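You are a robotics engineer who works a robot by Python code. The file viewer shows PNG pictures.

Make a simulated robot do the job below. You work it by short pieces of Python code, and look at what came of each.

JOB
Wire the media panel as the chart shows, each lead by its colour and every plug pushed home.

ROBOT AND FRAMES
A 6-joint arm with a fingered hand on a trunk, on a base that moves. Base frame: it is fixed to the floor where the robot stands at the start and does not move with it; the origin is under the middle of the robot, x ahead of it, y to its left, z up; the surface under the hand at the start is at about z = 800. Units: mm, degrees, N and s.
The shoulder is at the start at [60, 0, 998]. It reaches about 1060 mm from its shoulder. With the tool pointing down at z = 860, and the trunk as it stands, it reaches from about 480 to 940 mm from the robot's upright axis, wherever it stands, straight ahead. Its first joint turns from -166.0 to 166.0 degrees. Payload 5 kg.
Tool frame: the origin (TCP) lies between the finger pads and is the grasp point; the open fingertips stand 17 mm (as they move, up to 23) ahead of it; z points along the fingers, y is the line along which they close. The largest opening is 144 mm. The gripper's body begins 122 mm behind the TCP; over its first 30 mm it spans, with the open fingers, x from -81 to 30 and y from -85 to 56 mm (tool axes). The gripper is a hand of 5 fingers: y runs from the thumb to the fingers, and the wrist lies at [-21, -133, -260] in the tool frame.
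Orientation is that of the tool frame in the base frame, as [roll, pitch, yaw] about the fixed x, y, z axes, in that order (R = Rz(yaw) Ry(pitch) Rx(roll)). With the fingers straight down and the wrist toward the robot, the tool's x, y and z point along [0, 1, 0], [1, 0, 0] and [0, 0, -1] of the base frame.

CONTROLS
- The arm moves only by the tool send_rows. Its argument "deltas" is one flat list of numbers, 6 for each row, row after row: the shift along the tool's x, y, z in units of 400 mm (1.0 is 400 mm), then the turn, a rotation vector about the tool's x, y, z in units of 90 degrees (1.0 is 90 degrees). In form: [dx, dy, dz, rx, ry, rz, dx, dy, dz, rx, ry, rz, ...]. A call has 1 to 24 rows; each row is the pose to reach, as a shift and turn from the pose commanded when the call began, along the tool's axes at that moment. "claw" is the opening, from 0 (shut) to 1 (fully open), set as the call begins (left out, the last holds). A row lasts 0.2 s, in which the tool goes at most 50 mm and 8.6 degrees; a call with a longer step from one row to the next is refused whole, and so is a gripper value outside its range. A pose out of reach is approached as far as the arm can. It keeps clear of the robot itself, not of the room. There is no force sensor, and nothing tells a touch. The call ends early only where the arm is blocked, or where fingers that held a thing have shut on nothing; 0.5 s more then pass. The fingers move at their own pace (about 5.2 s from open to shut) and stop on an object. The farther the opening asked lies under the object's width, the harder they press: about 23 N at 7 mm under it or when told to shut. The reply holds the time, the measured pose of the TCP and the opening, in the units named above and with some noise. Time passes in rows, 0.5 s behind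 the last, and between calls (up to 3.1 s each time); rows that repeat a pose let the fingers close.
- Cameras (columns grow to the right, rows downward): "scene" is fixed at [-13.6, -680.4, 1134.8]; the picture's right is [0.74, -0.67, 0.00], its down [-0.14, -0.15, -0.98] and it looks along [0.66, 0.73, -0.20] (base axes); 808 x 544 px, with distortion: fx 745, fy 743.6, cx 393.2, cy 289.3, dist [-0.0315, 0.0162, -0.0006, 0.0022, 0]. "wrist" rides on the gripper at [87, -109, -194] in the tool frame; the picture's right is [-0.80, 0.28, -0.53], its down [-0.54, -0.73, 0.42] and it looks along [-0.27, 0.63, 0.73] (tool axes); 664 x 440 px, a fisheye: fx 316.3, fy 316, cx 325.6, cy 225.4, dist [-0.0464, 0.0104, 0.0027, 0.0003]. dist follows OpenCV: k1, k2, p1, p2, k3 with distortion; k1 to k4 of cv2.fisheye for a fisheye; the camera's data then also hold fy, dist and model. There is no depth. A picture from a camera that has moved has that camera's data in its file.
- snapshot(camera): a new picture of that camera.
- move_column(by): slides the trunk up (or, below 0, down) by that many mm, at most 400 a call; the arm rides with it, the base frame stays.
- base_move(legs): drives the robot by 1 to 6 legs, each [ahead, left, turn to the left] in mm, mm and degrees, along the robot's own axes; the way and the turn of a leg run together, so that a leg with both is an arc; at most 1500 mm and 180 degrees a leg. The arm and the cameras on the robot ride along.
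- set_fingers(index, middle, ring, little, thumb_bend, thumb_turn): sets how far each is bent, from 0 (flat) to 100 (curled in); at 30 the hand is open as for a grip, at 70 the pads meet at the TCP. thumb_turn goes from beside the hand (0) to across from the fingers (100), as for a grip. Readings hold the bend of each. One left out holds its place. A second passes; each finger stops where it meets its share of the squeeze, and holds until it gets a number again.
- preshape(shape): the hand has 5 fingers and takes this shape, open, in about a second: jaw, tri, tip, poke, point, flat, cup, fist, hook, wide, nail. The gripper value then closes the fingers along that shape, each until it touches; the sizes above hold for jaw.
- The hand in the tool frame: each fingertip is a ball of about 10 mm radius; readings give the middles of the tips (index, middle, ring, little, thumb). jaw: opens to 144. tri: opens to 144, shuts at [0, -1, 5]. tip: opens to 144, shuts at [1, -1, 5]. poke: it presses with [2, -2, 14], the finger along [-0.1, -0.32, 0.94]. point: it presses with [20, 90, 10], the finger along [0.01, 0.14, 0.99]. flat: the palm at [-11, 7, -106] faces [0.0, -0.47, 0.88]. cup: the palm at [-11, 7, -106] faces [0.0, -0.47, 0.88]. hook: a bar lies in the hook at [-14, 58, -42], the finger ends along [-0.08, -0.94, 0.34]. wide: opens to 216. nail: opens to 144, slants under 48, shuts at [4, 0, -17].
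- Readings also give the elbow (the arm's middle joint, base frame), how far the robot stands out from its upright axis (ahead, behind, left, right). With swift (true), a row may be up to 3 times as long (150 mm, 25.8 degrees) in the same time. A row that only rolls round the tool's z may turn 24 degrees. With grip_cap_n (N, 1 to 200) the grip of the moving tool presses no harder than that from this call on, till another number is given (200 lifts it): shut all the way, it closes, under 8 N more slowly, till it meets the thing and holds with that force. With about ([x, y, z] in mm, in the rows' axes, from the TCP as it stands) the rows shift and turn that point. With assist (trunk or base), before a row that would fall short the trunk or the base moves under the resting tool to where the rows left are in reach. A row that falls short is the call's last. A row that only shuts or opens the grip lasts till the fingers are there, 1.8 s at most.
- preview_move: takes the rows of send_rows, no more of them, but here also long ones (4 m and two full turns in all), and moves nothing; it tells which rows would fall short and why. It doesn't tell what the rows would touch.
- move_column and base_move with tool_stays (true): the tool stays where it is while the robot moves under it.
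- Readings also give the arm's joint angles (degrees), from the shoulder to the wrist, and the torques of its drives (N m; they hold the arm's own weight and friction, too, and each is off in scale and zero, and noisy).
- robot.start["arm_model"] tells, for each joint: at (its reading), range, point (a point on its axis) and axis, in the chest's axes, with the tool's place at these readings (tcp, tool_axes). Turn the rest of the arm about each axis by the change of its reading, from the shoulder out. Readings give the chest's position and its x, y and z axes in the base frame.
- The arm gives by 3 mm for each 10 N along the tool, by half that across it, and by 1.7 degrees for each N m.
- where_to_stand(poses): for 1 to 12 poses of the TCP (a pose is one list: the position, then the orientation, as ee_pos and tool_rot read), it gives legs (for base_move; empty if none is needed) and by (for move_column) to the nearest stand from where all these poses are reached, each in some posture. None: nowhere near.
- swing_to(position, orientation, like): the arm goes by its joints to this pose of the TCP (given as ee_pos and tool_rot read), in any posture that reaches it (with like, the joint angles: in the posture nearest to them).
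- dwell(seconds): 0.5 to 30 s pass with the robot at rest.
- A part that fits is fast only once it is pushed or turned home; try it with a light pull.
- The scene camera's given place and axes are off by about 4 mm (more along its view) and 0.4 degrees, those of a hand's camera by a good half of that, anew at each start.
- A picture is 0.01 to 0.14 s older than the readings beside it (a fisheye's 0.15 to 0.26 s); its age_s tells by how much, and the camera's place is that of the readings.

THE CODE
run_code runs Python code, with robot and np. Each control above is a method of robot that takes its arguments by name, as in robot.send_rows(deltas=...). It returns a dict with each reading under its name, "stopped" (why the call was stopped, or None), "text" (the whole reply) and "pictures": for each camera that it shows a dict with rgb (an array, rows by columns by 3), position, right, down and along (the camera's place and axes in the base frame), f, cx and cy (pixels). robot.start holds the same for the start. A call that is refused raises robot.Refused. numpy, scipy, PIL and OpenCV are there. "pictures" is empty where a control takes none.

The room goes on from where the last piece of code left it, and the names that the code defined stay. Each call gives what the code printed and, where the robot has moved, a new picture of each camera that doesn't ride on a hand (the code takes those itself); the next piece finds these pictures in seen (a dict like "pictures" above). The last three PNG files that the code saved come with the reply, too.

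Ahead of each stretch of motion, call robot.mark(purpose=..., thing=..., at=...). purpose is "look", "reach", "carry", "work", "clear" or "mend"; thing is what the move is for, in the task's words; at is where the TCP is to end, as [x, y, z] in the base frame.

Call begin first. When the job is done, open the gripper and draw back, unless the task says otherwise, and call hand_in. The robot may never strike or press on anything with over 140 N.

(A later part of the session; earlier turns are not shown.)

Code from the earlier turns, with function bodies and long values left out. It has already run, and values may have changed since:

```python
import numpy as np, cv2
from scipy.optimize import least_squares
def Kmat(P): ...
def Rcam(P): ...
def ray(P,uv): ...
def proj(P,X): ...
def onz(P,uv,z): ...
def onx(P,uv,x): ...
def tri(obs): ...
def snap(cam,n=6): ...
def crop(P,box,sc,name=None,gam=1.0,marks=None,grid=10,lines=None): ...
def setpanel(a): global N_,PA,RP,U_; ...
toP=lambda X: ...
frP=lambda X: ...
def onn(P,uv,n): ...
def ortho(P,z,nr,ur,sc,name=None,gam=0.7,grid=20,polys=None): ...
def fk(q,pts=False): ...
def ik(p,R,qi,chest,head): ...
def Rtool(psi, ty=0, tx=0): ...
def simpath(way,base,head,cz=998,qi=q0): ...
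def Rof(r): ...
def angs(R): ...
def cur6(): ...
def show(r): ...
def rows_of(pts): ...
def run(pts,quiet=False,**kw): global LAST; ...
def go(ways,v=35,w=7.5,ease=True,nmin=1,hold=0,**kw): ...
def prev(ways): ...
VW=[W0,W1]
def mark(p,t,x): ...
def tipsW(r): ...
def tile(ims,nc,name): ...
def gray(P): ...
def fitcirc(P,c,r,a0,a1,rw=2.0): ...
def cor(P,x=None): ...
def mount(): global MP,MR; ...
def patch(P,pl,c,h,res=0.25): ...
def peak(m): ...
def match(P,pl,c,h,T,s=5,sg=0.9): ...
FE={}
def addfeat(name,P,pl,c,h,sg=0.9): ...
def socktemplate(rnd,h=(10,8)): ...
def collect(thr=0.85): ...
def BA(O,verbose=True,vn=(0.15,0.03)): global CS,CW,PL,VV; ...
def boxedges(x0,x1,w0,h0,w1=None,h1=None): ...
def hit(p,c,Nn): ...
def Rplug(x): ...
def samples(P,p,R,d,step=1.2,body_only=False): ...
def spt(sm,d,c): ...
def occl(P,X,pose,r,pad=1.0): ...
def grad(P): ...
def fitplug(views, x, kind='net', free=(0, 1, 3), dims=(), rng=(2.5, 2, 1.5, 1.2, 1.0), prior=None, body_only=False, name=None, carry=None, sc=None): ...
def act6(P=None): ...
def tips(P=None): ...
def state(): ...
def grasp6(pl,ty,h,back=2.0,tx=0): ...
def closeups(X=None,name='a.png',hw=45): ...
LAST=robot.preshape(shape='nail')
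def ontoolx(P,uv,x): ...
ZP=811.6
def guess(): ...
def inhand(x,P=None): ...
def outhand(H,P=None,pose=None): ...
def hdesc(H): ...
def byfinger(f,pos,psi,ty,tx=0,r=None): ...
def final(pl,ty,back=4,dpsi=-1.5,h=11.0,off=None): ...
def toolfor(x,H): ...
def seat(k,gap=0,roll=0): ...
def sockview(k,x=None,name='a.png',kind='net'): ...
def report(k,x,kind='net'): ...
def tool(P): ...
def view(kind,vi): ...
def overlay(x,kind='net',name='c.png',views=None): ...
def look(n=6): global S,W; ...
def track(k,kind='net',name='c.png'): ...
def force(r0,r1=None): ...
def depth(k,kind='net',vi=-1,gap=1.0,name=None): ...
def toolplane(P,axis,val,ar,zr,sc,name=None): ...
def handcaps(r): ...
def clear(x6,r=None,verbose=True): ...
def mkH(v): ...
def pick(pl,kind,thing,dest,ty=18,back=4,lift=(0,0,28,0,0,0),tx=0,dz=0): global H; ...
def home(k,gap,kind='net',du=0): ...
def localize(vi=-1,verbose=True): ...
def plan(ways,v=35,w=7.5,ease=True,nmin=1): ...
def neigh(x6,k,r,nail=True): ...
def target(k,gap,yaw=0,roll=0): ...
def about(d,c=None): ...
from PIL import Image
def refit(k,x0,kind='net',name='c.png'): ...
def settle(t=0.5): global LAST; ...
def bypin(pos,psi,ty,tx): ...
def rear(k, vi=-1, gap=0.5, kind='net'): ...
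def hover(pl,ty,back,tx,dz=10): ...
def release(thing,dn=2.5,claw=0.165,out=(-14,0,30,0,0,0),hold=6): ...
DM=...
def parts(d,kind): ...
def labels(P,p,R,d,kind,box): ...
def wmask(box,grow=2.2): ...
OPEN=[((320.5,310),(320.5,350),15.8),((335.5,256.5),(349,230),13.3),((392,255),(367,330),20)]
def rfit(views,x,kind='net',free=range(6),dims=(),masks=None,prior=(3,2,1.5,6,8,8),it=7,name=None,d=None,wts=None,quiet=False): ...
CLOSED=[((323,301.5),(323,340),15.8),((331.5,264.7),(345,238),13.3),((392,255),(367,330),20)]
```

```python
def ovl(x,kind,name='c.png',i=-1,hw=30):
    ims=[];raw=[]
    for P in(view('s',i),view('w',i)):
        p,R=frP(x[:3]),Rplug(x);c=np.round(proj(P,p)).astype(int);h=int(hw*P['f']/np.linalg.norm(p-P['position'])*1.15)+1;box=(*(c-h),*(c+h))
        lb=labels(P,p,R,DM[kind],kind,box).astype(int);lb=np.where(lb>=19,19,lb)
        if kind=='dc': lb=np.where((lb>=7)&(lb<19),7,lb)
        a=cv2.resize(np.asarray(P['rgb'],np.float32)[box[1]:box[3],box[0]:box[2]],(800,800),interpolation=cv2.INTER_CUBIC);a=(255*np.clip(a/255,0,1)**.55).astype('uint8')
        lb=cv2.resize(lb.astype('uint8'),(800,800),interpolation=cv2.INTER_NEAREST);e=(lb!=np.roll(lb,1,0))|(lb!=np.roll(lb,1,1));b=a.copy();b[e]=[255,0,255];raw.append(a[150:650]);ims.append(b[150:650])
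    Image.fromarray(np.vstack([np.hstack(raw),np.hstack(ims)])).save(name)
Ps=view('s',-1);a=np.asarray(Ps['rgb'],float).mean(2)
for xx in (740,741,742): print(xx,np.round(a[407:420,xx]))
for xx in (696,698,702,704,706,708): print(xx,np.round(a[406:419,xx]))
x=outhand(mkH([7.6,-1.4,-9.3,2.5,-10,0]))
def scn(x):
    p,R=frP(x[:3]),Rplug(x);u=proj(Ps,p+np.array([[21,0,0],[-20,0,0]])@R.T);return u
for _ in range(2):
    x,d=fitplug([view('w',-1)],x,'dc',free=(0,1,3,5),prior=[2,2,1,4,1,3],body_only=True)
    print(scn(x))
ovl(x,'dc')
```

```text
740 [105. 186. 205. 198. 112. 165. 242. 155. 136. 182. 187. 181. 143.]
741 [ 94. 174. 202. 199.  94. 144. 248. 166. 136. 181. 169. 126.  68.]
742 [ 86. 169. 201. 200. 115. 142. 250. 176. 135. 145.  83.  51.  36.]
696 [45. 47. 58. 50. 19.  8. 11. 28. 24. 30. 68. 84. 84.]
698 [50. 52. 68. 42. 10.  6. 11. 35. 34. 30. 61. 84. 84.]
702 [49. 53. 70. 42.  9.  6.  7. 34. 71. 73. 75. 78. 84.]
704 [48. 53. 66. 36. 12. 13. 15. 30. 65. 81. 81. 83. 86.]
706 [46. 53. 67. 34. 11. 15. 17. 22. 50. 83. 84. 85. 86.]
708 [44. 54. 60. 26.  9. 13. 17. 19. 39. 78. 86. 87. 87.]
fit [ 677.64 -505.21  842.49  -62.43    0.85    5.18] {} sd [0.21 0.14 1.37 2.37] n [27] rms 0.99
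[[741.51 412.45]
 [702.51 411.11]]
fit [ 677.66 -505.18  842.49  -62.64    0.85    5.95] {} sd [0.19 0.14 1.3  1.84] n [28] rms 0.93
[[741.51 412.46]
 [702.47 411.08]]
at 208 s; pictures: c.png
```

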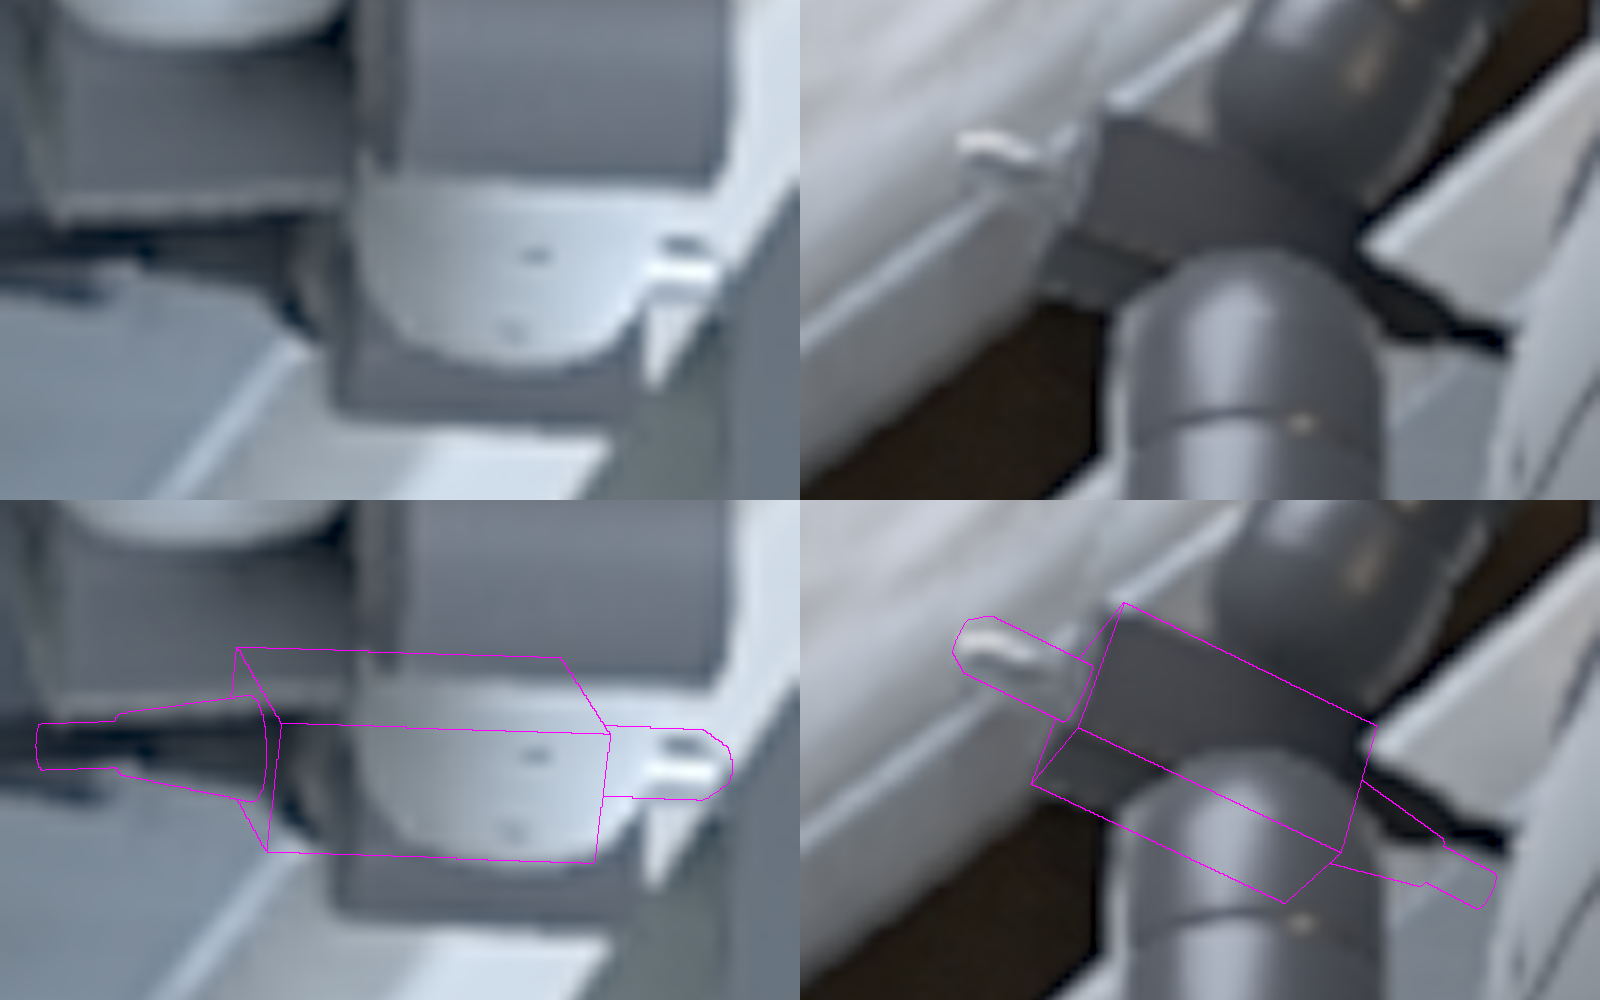

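```python
DM['dc'].update(L=25.1,W=13.4,H=10.8,b1=2.6,nl=9.0,cl=1.7,sy=1.0,sc=1.3,sh=1.2);WCAP=CLOSED
x1=np.array([677.6,-505.1,842.25,-57.5,0.1,3]);x1,_=rfit([view('w',-1)],x1,'dc',free=(0,1,3,5),prior=(3,2,1,6,8,3),it=6,name='a.png');print(scn(x1),hdesc(inhand(x1)));ovl(x1,'dc')
```

```text
rfit [ 676.65 -505.37  842.25  -55.24    0.1     2.95] sd [0.05 0.05 0.15 1.6 ] last 1.87 {}
[[740.54 412.32]
 [703.18 412.2 ]] [  6.52  -1.68  -9.25   7.56 -10.76   3.39]
at 208 s; pictures: a.png, c.png
```

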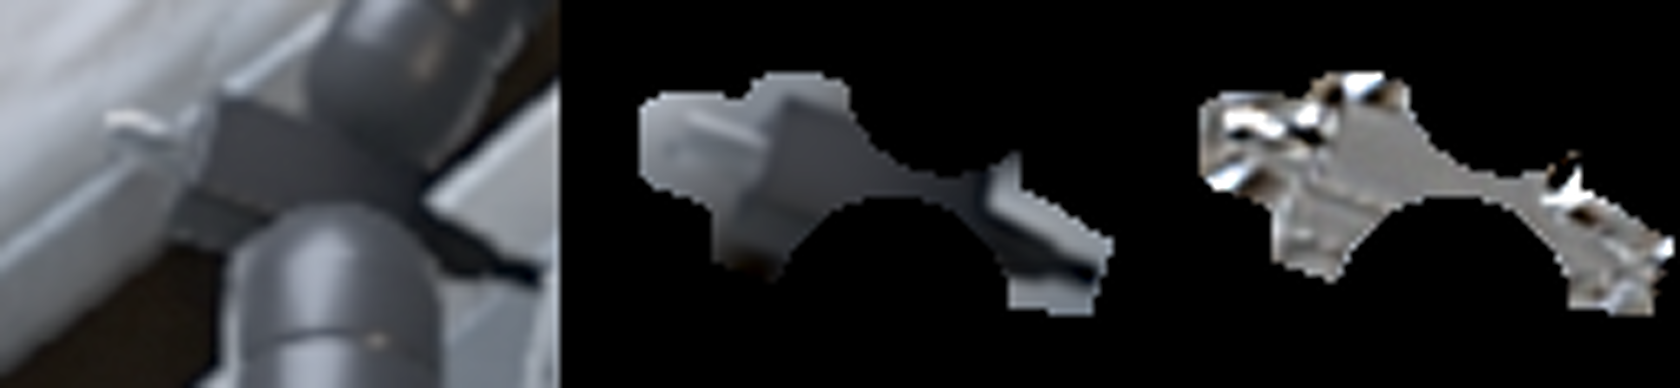

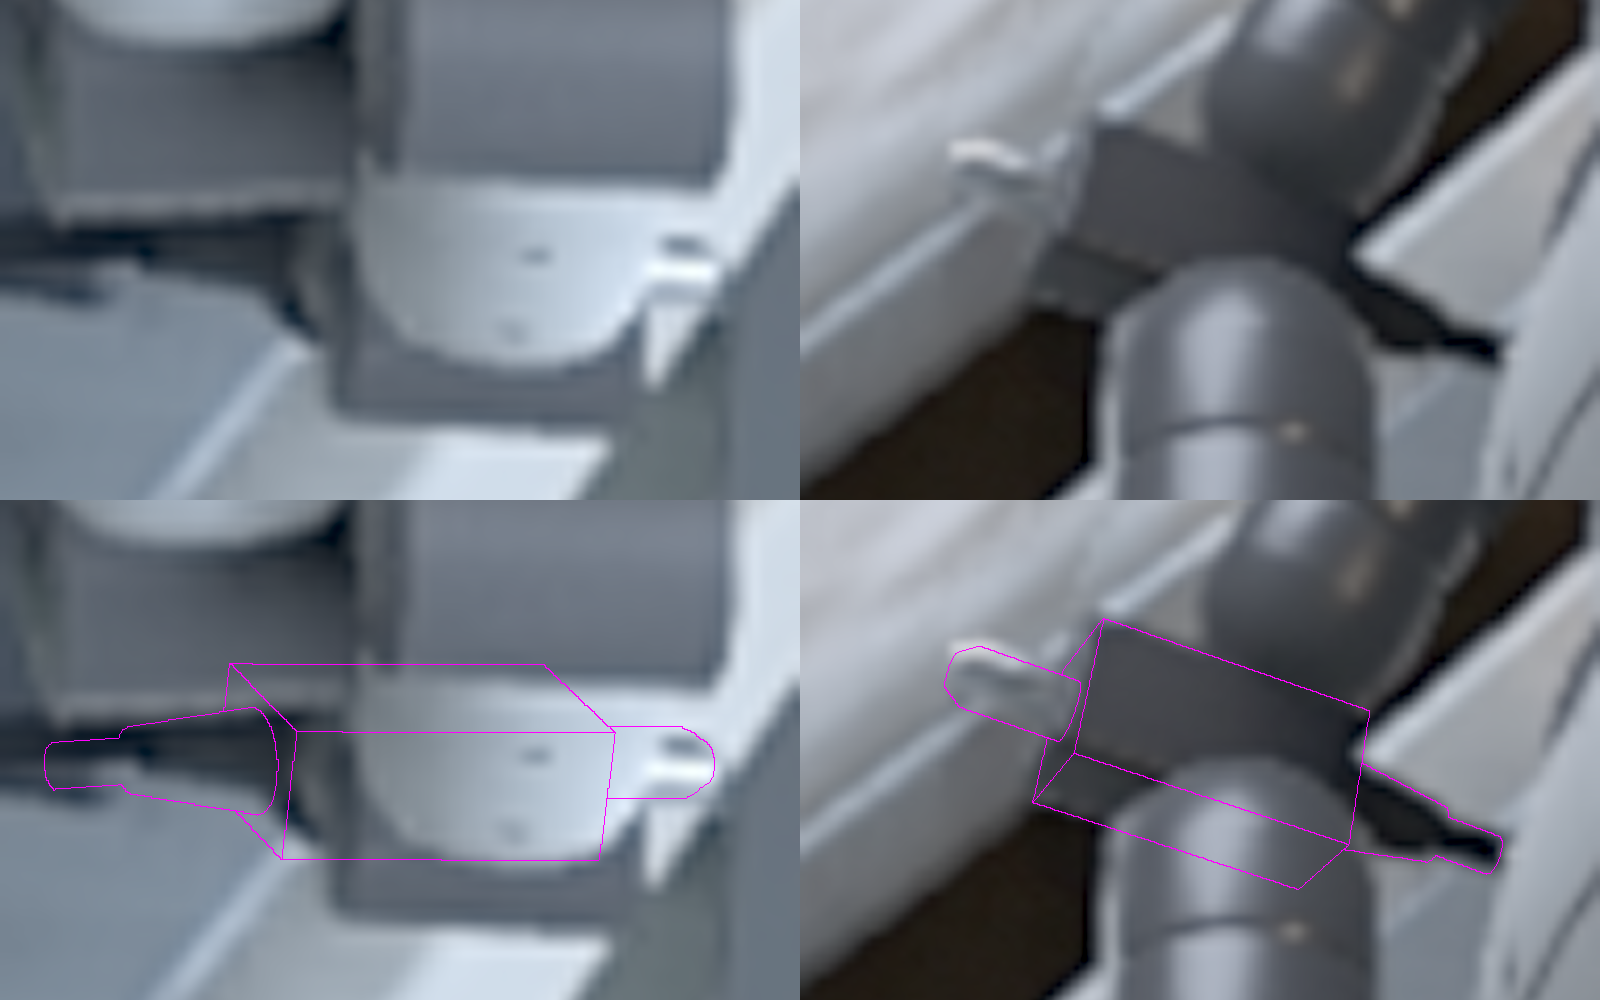

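```python
x=x1.copy()
for _ in range(3):
    so=least_squares(lambda y: scn(np.r_[x[:2],y[0],x[3],y[1],x[5]])[:,1]-[412.95,411.05],[x[2],x[4]]);x[2],x[4]=so.x
    x,_d=rfit([view('w',-1)],x,'dc',free=(0,1,3),prior=(3,2,1,6,8,3),it=3)
print(scn(x),hdesc(inhand(x)));H=inhand(x);HK=hdesc(H)
H=mkH([HK[0]+.2,HK[1],HK[2],HK[3]-1.5,HK[4],2.5])
c=toolfor(seat('SUP',11.2+13,roll=1),H)+[0,1.5,0.4,0,0,0];print(c)
ways=[[684,-462,832,-32,c[4],0],c+[-7,-5,1,-5,0,0],c]
for w in [cur6()]+ways: clear(w)
go(ways,v=18);look(12);state()
x,_d=rfit([view('w',-1)],outhand(H),'dc',free=(0,1,3,5),prior=(3,2,1,6,8,3),it=6,name='a.png');report('SUP',x,'dc');print(hdesc(inhand(x)));ovl(x,'dc')
```

```text
rfit [ 677.01 -505.49  842.58  -56.37   -2.8     2.95] sd [0.05 0.05 0.14] last 0.16 {}
rfit [ 676.94 -505.5   842.5   -56.44   -2.37    2.95] sd [0.05 0.05 0.13] last 0.13 {}
rfit [ 676.91 -505.52  842.52  -56.47   -2.34    2.95] sd [0.05 0.05 0.15] last 0.04 {}
[[740.84 412.96]
 [703.34 411.06]] [  6.82  -1.85  -9.47   6.32 -13.21   3.16]
[ 705.34 -433.46  829.31   -4.54   13.28   -0.4 ]
clear boxes (16.4, 5) chart [(495.6, 17), (545.5, 14), (587.9, 13), (592.1, 16)]
clear boxes (25.4, 4) chart [(430.7, 17), (504.6, 14), (529.1, 15), (534.1, 16)]
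clear boxes (30.3, 4) chart [(425.2, 17), (472.5, 15), (481.5, 16), (497.1, 14)]
clear boxes (27.8, 4) chart [(426.9, 17), (462.6, 15), (471.6, 16), (496.7, 14)]
stopped None t 211.0 meas [ 704.16 -433.51  828.6 ] [-4.46 13.4  -0.29] cmd [ 705.34 -433.46  829.31   -4.54   13.28   -0.4 ] w 7.3
  idx [6.2, 12.9, -14.3] thumb [4.7, -15.9, -17.8] q [0.2, 13.0, 0.0, 102.5, -61.9, 64.1, 92.3] tau [0.79, -24.8, -0.08, -13.87, -1.93, -1.02, 0.09] cz 884.7
act [ 706.04 -435.35  829.37   -4.32   13.24   -0.37] act-cmd [ 0.7  -1.88  0.06  0.22 -0.04  0.02] tips [ 707.83 -448.32  844.8   707.75 -419.41  847.67]
rfit [ 712.49 -433.89  840.19   -1.02   -0.04    5.65] sd [0.03 0.03 0.1  1.06] last 0.78 {}
plug [ 712.49 -433.89  840.19   -1.02   -0.04    5.65] tip - socket [-10.85  -0.9    0.44] centre - seat [-21.85  -0.48   0.46]
[  8.63  -1.86  -9.1    3.38 -13.24   6.79]
at 211 s; pictures: scene, a.png, c.png
```

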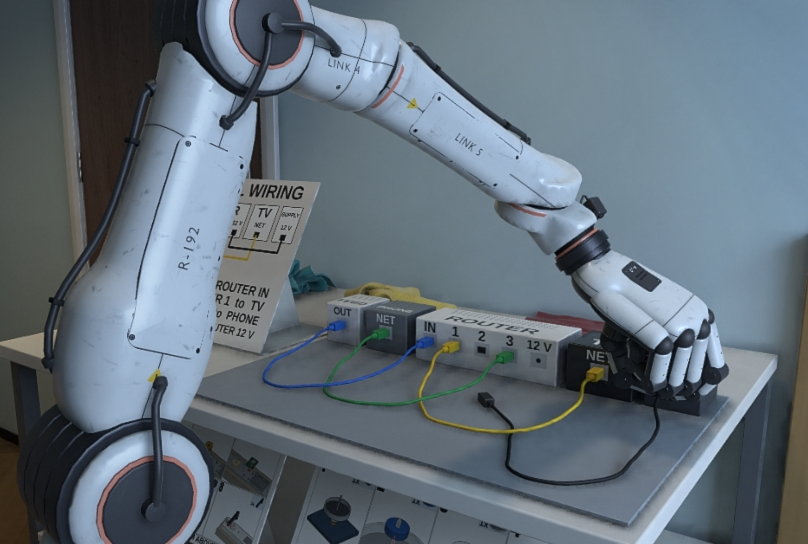

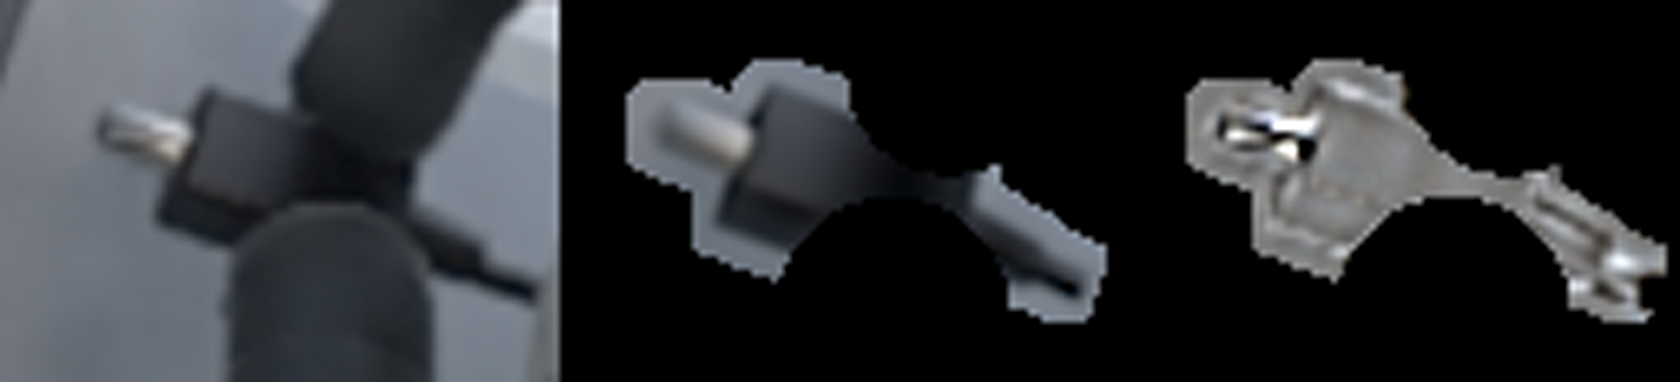

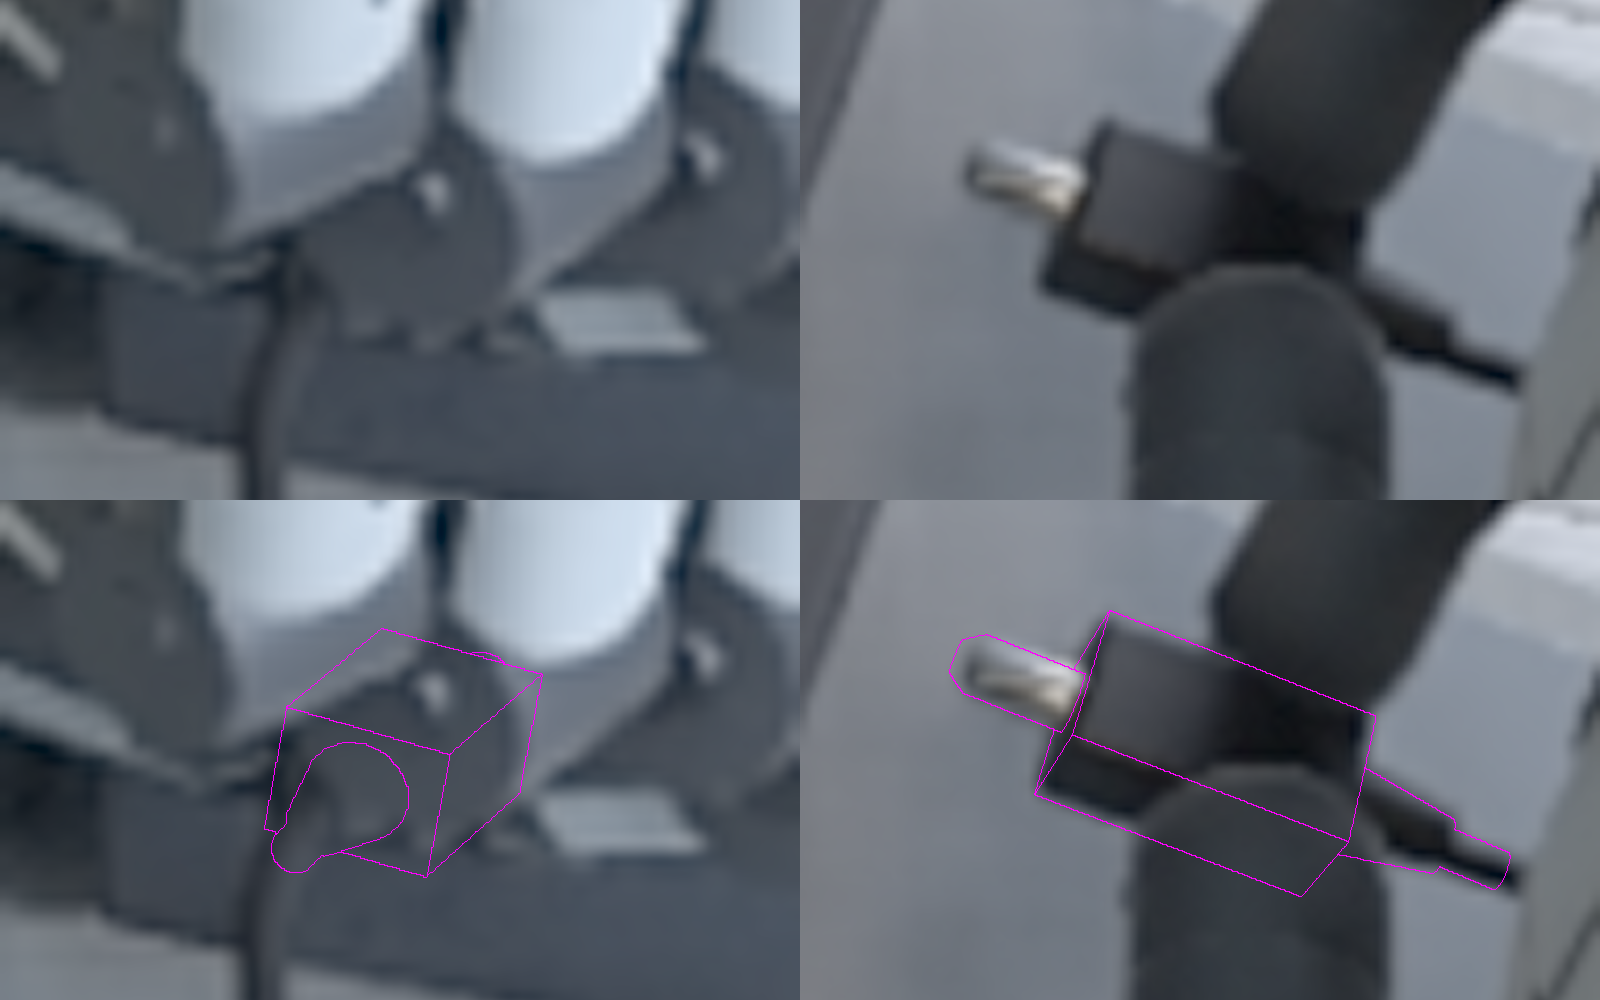

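```python
ih=[i for i in range(len(VW)) if abs(VW[i]['r']['time']-194.1)<.05][0];print(ih,len(VW))
WCAP=OPEN
xh,dh=rfit([view('w',ih)],[560.8,-455.67,ZP,-87.68,0,0],'dc',free=(0,1,3),dims=('L','W','H','nl','nw','b0','b1','bl'),it=6,name='b.png')
WCAP=CLOSED;dk=dict(dh);dk['nw']=5.5
for i,x0 in((ih+1,[560.28,-456.11,811.6,-88.5,0,0.9]),(ih+2,[574.3,-467.3,837.3,-85.5,4,1]),(-1,x)):
    xx,_d=rfit([view('w',i)],x0,'dc',d=dk,prior=(3,2,.3,6,8,3),it=6);print(i,hdesc(inhand(xx,VW[i])))
report('SUP',xx,'dc')
P=view('s',-1);c=np.round(proj(P,frP(x[:3]+[-15,0,-3]))).astype(int);box=(*(c-18),*(c+18))
a=np.asarray(P['rgb'],np.float32)[box[1]:box[3],box[0]:box[2]];a=cv2.resize(a,(828,828),interpolation=cv2.INTER_CUBIC);a=(255*np.clip((a-8)/45,0,1)).astype('uint8')
lb=labels(P,frP(x[:3]),Rplug(x),dk,'dc',box);lb=cv2.resize(np.minimum(lb,19),(828,828),interpolation=cv2.INTER_NEAREST);b=a.copy();b[(lb!=np.roll(lb,1,0))|(lb!=np.roll(lb,1,1))]=[255,0,255]
Image.fromarray(np.hstack([a,b])).save('a.png')
```

```text
100 107
rfit [ 560.69 -455.88  811.6   -87.41    0.      0.  ] sd [0.04 0.05 0.13] last 0.39 {'L': 24.6, 'W': 12.83, 'H': 11.24, 'nl': 9.04, 'nw': 4.16, 'b0': 4.23, 'b1': 2.32, 'bl': 11.8}
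rfit [ 560.06 -456.47  811.41  -84.11    4.51    0.91] sd [0.15 0.07 0.28 0.4  0.66 0.57] last 0.11 {}
101 [ 7.94 -1.15 -7.94  5.29 -9.64  0.06]
rfit [ 574.15 -467.46  837.57  -81.62    4.4    -0.92] sd [0.13 0.04 0.25 0.17 0.29 0.59] last 0.12 {}
102 [ 8.59 -1.93 -9.68  4.69 -9.88 -1.92]
rfit [ 712.74 -433.69  840.68   -2.82   -3.      4.58] sd [0.06 0.14 0.25 0.27 0.48 0.93] last 0.22 {}
-1 [  8.97  -2.08  -9.51   1.58 -16.23   5.32]
plug [ 712.74 -433.69  840.68   -2.82   -3.      4.58] tip - socket [-10.65  -1.42  -0.28] centre - seat [-21.59  -0.28   0.94]
at 211 s; pictures: b.png, a.png
```

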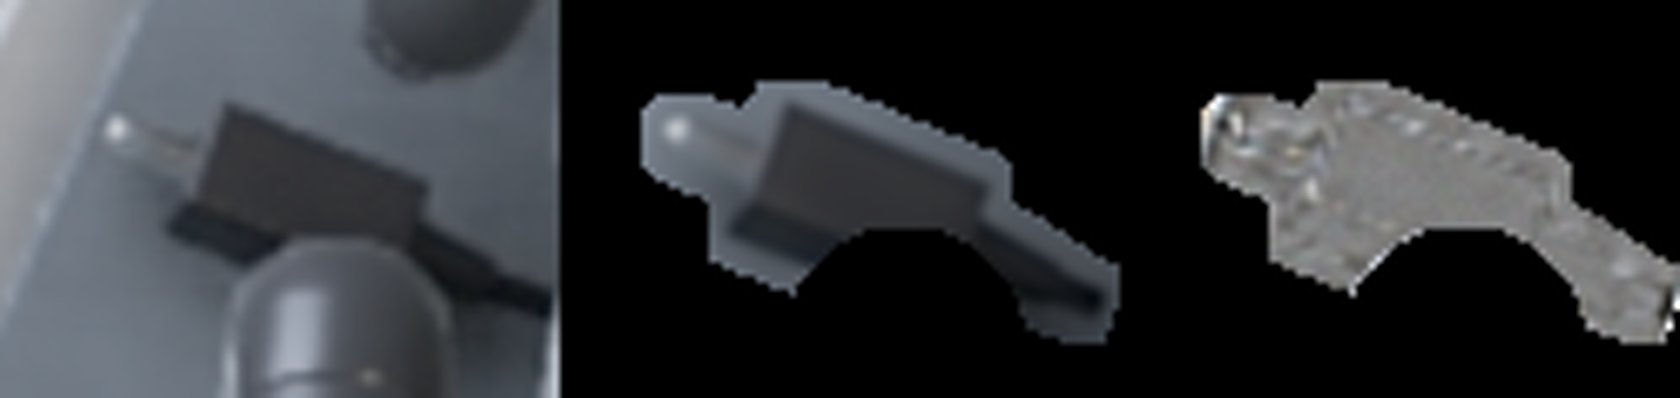

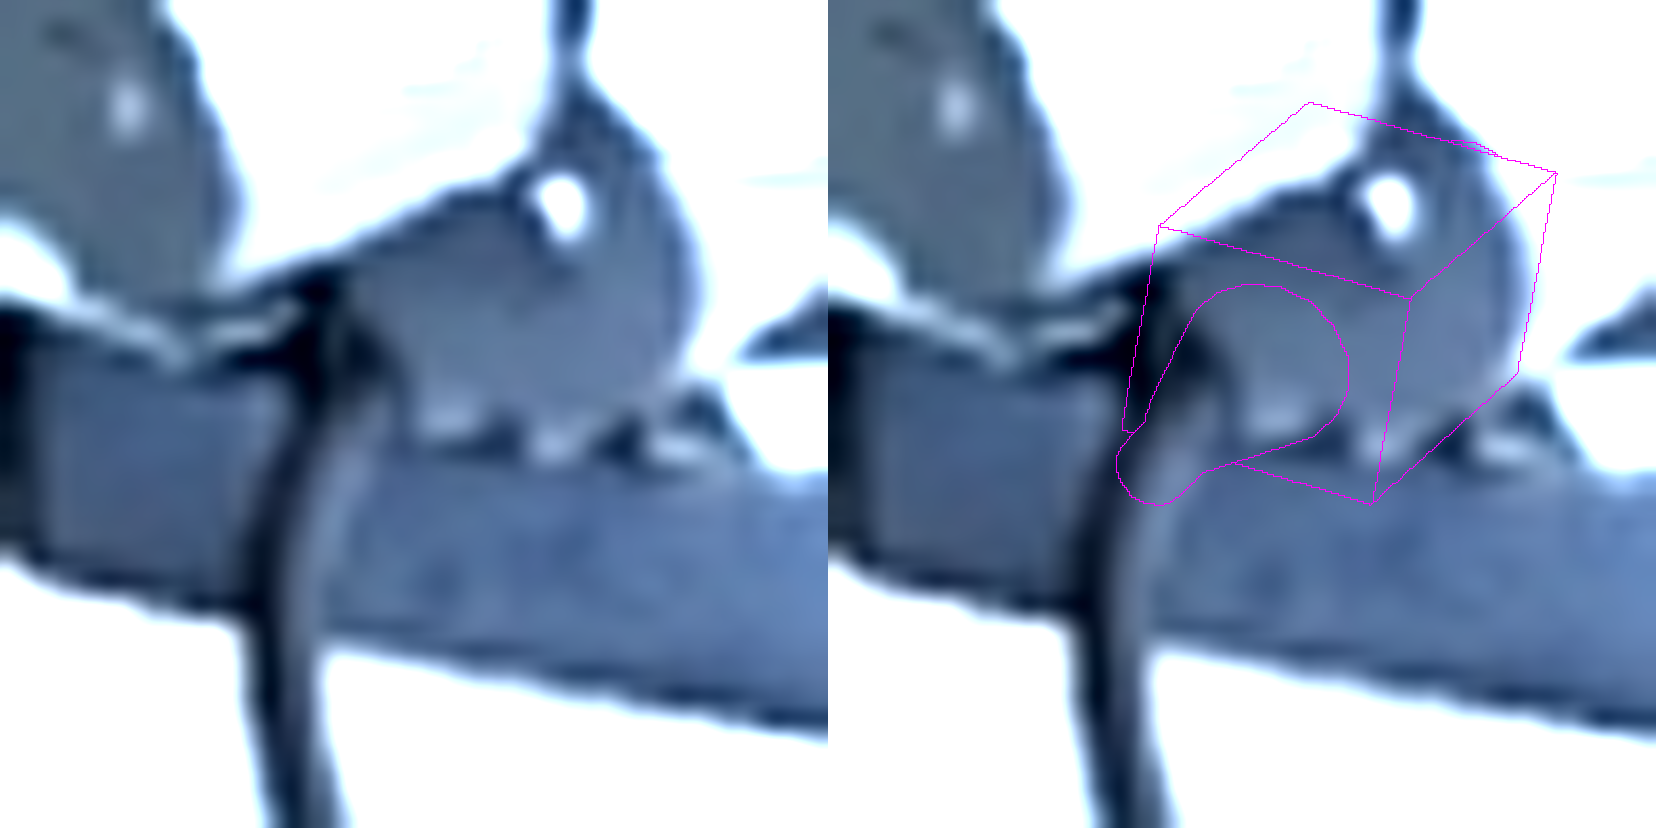

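```python
DM['dc']=dk;H=mkH([8.9,-2.0,-9.4,2.1,-15.4,3.5])
c=about([9.5,0.4,-0.3,2.1,2.2,-1.5]);mark('work','black plug into SUPPLY',c+[12,0,0,0,0,0])
go([c],v=4,hold=1);look(10);state();R0=LAST
def trk(k,kind='dc',dn=0,name='c.png'):
    P=view('w',-1);e=proj(P,frP(np.array([[745,FE[k]['c'][1]+80,872],[745,FE[k]['c'][1]-50,872]])));global WCAP
    t=(e[1]-e[0])/np.linalg.norm(e[1]-e[0]);nr=np.array([t[1],-t[0]]);nr*=-np.sign(nr[0]);WCAP=CLOSED+[(e[0]+40*nr,e[1]+40*nr,38)]
    x,_d=rfit([P],outhand(H)+[dn,0,0,0,0,0],kind,free=(0,1,3),prior=(4,2,1,6,8,3),it=6);WCAP=CLOSED;report(k,x,kind);print('inhand',hdesc(inhand(x)));ovl(x,kind,name);return x
x=trk('SUP')
```

```text
stopped None t 212.3 meas [ 715.76 -434.3   828.4 ] [-2.59 15.41 -1.83] cmd [ 715.32 -433.62  828.83   -2.44   15.48   -1.9 ] w 7.3
  idx [6.2, 12.9, -14.3] thumb [4.7, -15.9, -17.8] q [-0.1, 12.9, 0.0, 103.9, -64.0, 60.5, 95.9] tau [-0.2, -24.24, 0.14, -13.71, -2.05, -0.98, 0.11] cz 884.7
act [ 715.32 -435.72  828.1    -2.58   15.47   -1.82] act-cmd [-0.   -2.1  -0.73 -0.14 -0.02  0.07] tips [ 716.92 -448.21  843.94  715.85 -419.25  846.  ]
rfit [ 721.86 -433.85  839.47   -0.59   -0.01    1.12] sd [0.03 0.03 0.08] last 0.04 {}
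plug [ 721.86 -433.85  839.47   -0.59   -0.01    1.12] tip - socket [-1.48 -0.68 -0.27] centre - seat [-12.47  -0.44  -0.27]
inhand [  9.26  -1.8   -9.29   2.06 -15.4    3.49]
at 212 s; pictures: scene, c.png
```

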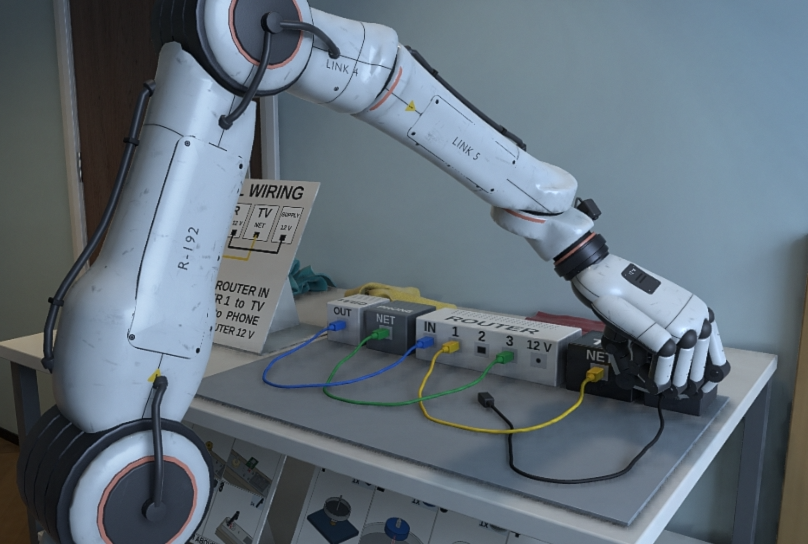

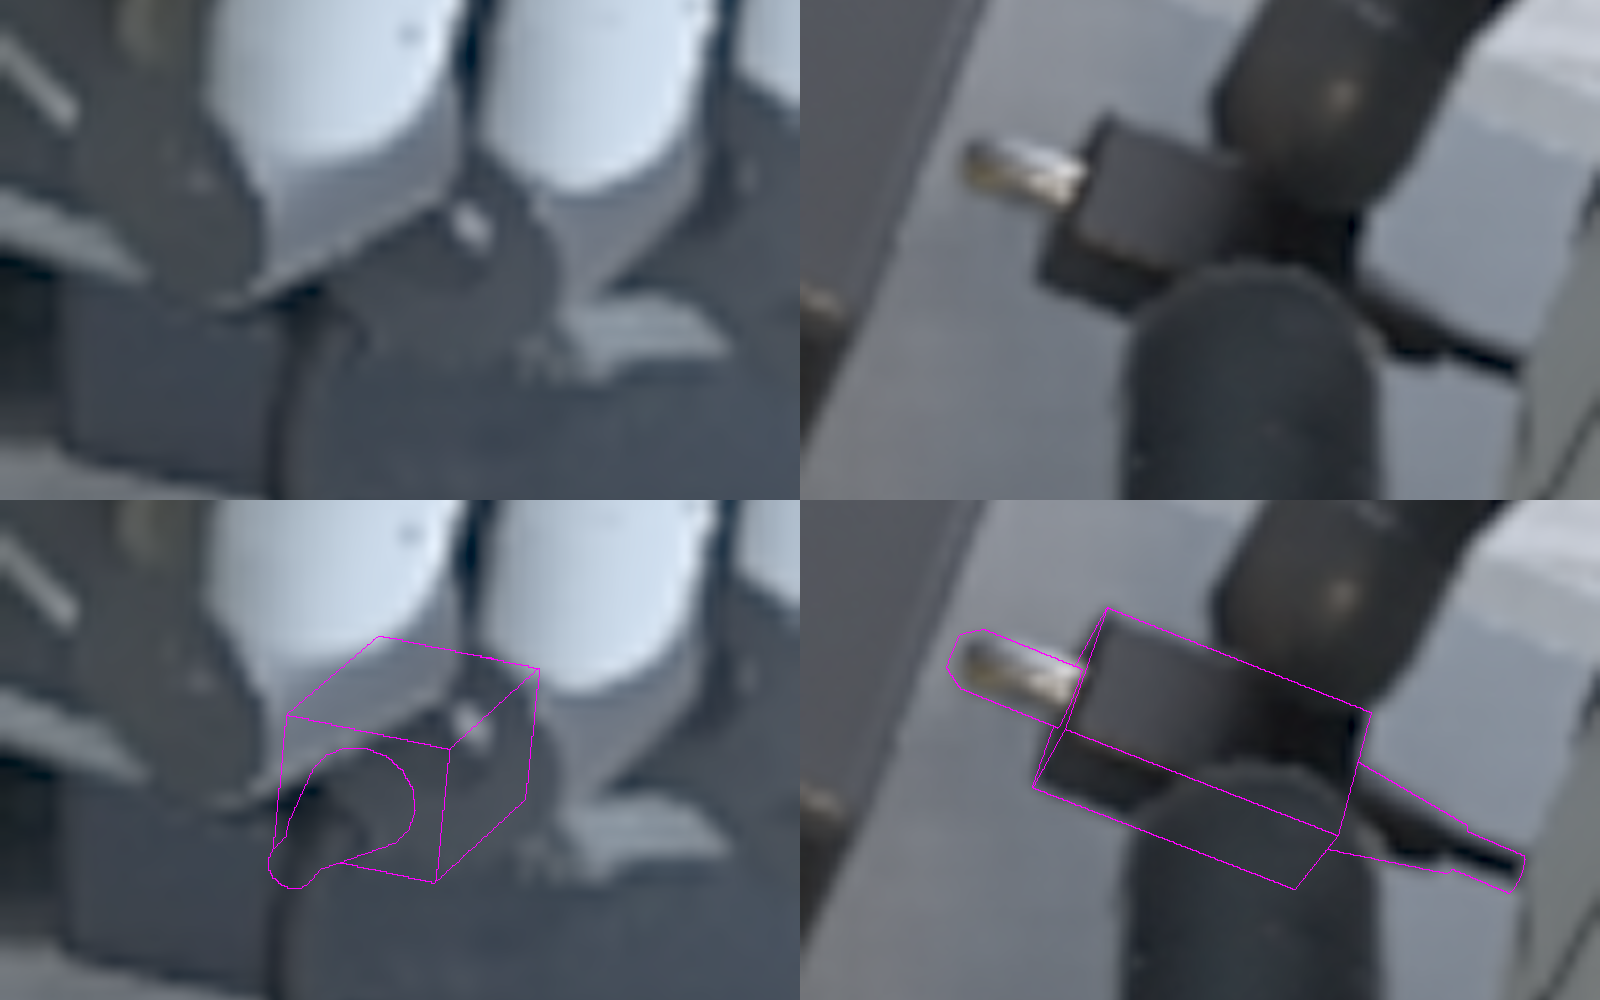

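```python
c=cur6()+[1,0.8,0.6,0,0,0]
run([c,c+[1.7,0,0,0,0,0],c+[3.5,0,0,0,0,0],c+[5.2,0,0,0,0,0]]);look();state();force(R0)
x=trk('SUP')
```

```text
stopped None t 213.4 meas [ 719.47 -434.19  828.4 ] [-2.67 15.41 -1.74] cmd [ 721.52 -432.82  829.43   -2.44   15.48   -1.9 ] w 7.2
  idx [6.2, 12.9, -14.3] thumb [4.7, -15.9, -17.8] q [-0.4, 13.6, 0.0, 102.8, -64.0, 61.1, 95.7] tau [-1.7, -25.51, -0.35, -15.49, -2.03, -1.91, 0.2] cz 884.7
act [ 720.83 -435.24  829.64   -2.63   15.45   -1.93] act-cmd [-0.69 -2.42  0.21 -0.19 -0.04 -0.03] tips [ 722.43 -447.7   845.5   721.38 -418.74  847.51]
force on world (n,u,z) [3.43 1.35 1.38]
rfit [ 726.94 -432.99  841.     -0.2    -0.03    1.02] sd [0.03 0.03 0.08] last 0.04 {}
plug [ 726.94 -432.99  841.     -0.2    -0.03    1.02] tip - socket [3.6  0.34 1.25] centre - seat [-7.4   0.42  1.26]
inhand [  8.82  -2.15  -9.43   2.52 -15.38   3.61]
at 213 s; pictures: scene, c.png
```

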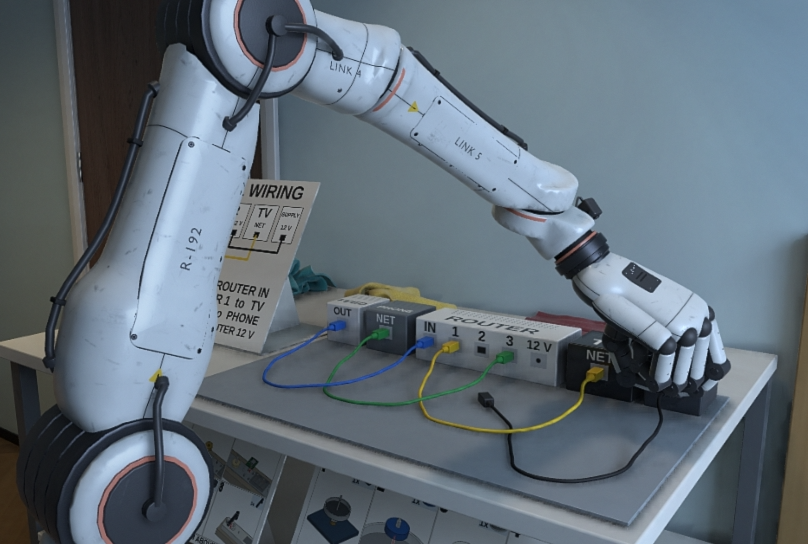

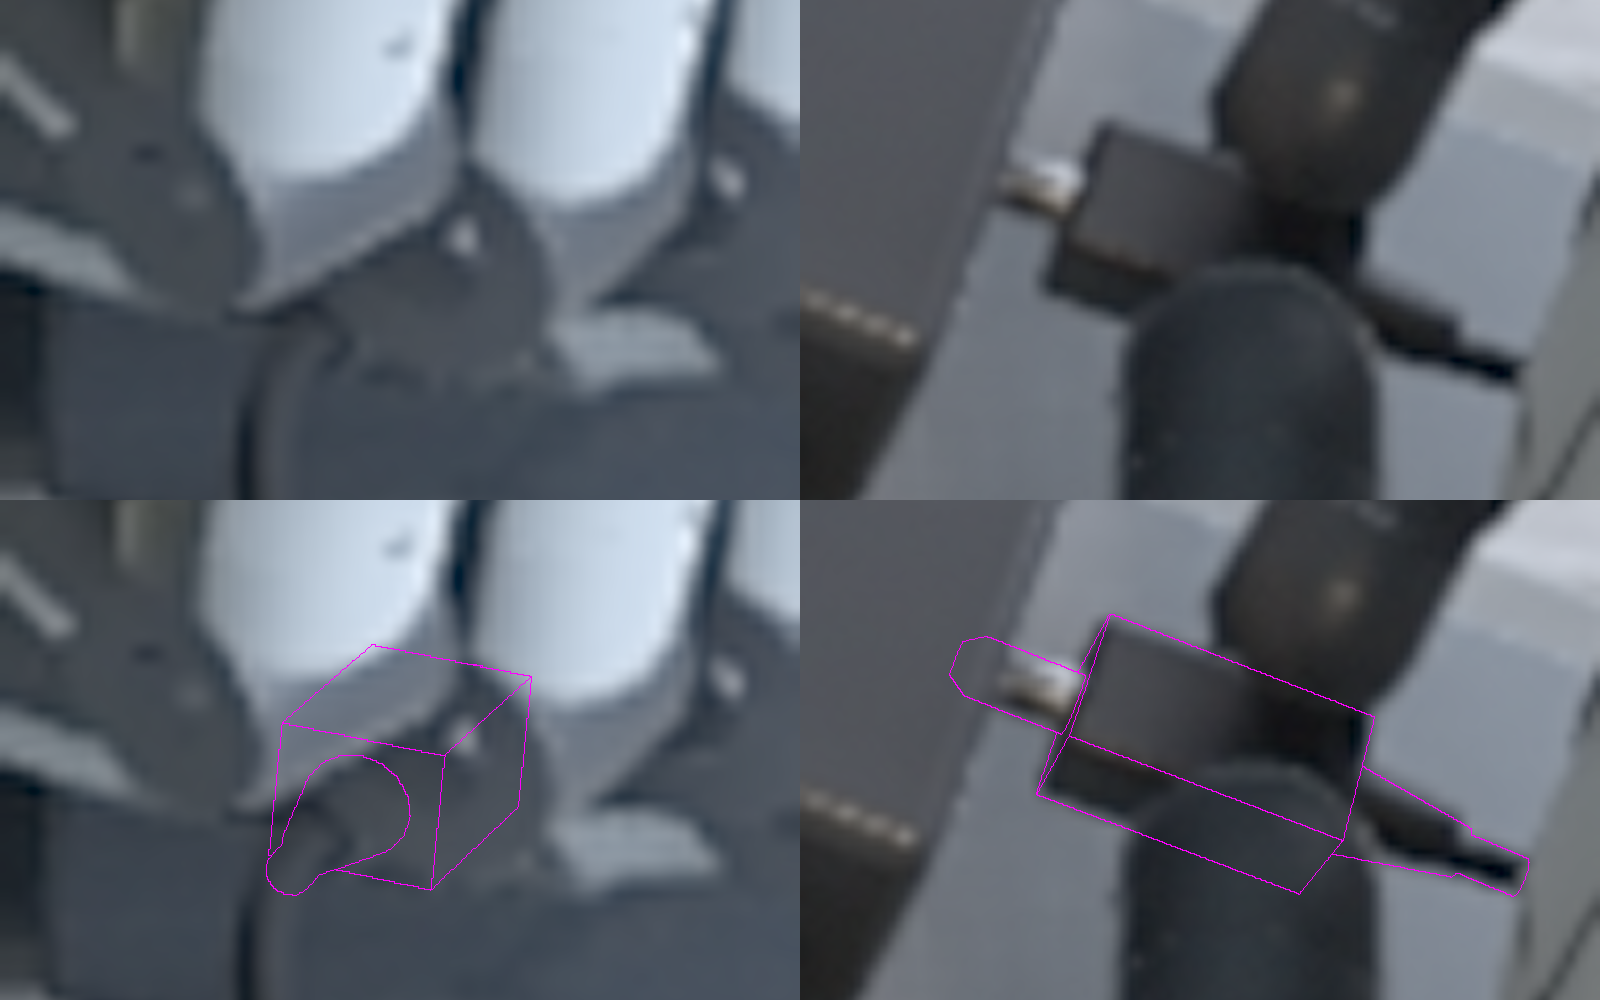

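```python
c=cur6()+[1.2,-0.4,-0.5,0,0,0];H=inhand(x)
run([c,c+[1.4,0,0,0,0,0],c+[2.8,0,0,0,0,0]],claw=0,grip_cap_n=22);look();state();F=force(R0)
x=trk('SUP',name='b.png');g=seat('SUP')[0]-x[0]
if g<4.8 and F[0]<8:
    go([cur6()+[g+4.7,0,0,0,0,0]],v=3.5);look();state();F=force(R0);x=trk('SUP',dn=-2);rear('SUP');rear('TV')
```

```text
stopped None t 214.5 meas [ 723.01 -433.42  829.6 ] [-2.5  15.51 -1.83] cmd [ 725.52 -433.22  828.93   -2.44   15.48   -1.9 ] w 7.8
  idx [4.3, 12.8, -16.3] thumb [4.7, -15.9, -17.8] q [-0.4, 13.9, 0.0, 102.4, -64.0, 61.0, 95.7] tau [-1.31, -24.83, -0.02, -16.24, -2.22, -2.22, 0.29] cz 883.5
act [ 723.99 -434.64  829.17   -2.6    15.58   -1.78] act-cmd [-1.53 -1.42  0.24 -0.15  0.09  0.12] tips [ 723.2  -446.89  846.41  724.49 -418.19  847.07]
force on world (n,u,z) [ 5.45 -0.16  0.57]
rfit [ 728.9  -432.61  840.55   -0.08    0.1     1.16] sd [0.04 0.03 0.1 ] last 0.06 {}
plug [ 728.9  -432.61  840.55   -0.08    0.1     1.16] tip - socket [5.57 0.77 0.85] centre - seat [-5.43  0.81  0.81]
inhand [  7.71  -1.9   -9.73   2.61 -15.38   3.64]
at 214 s; pictures: scene, b.png
```

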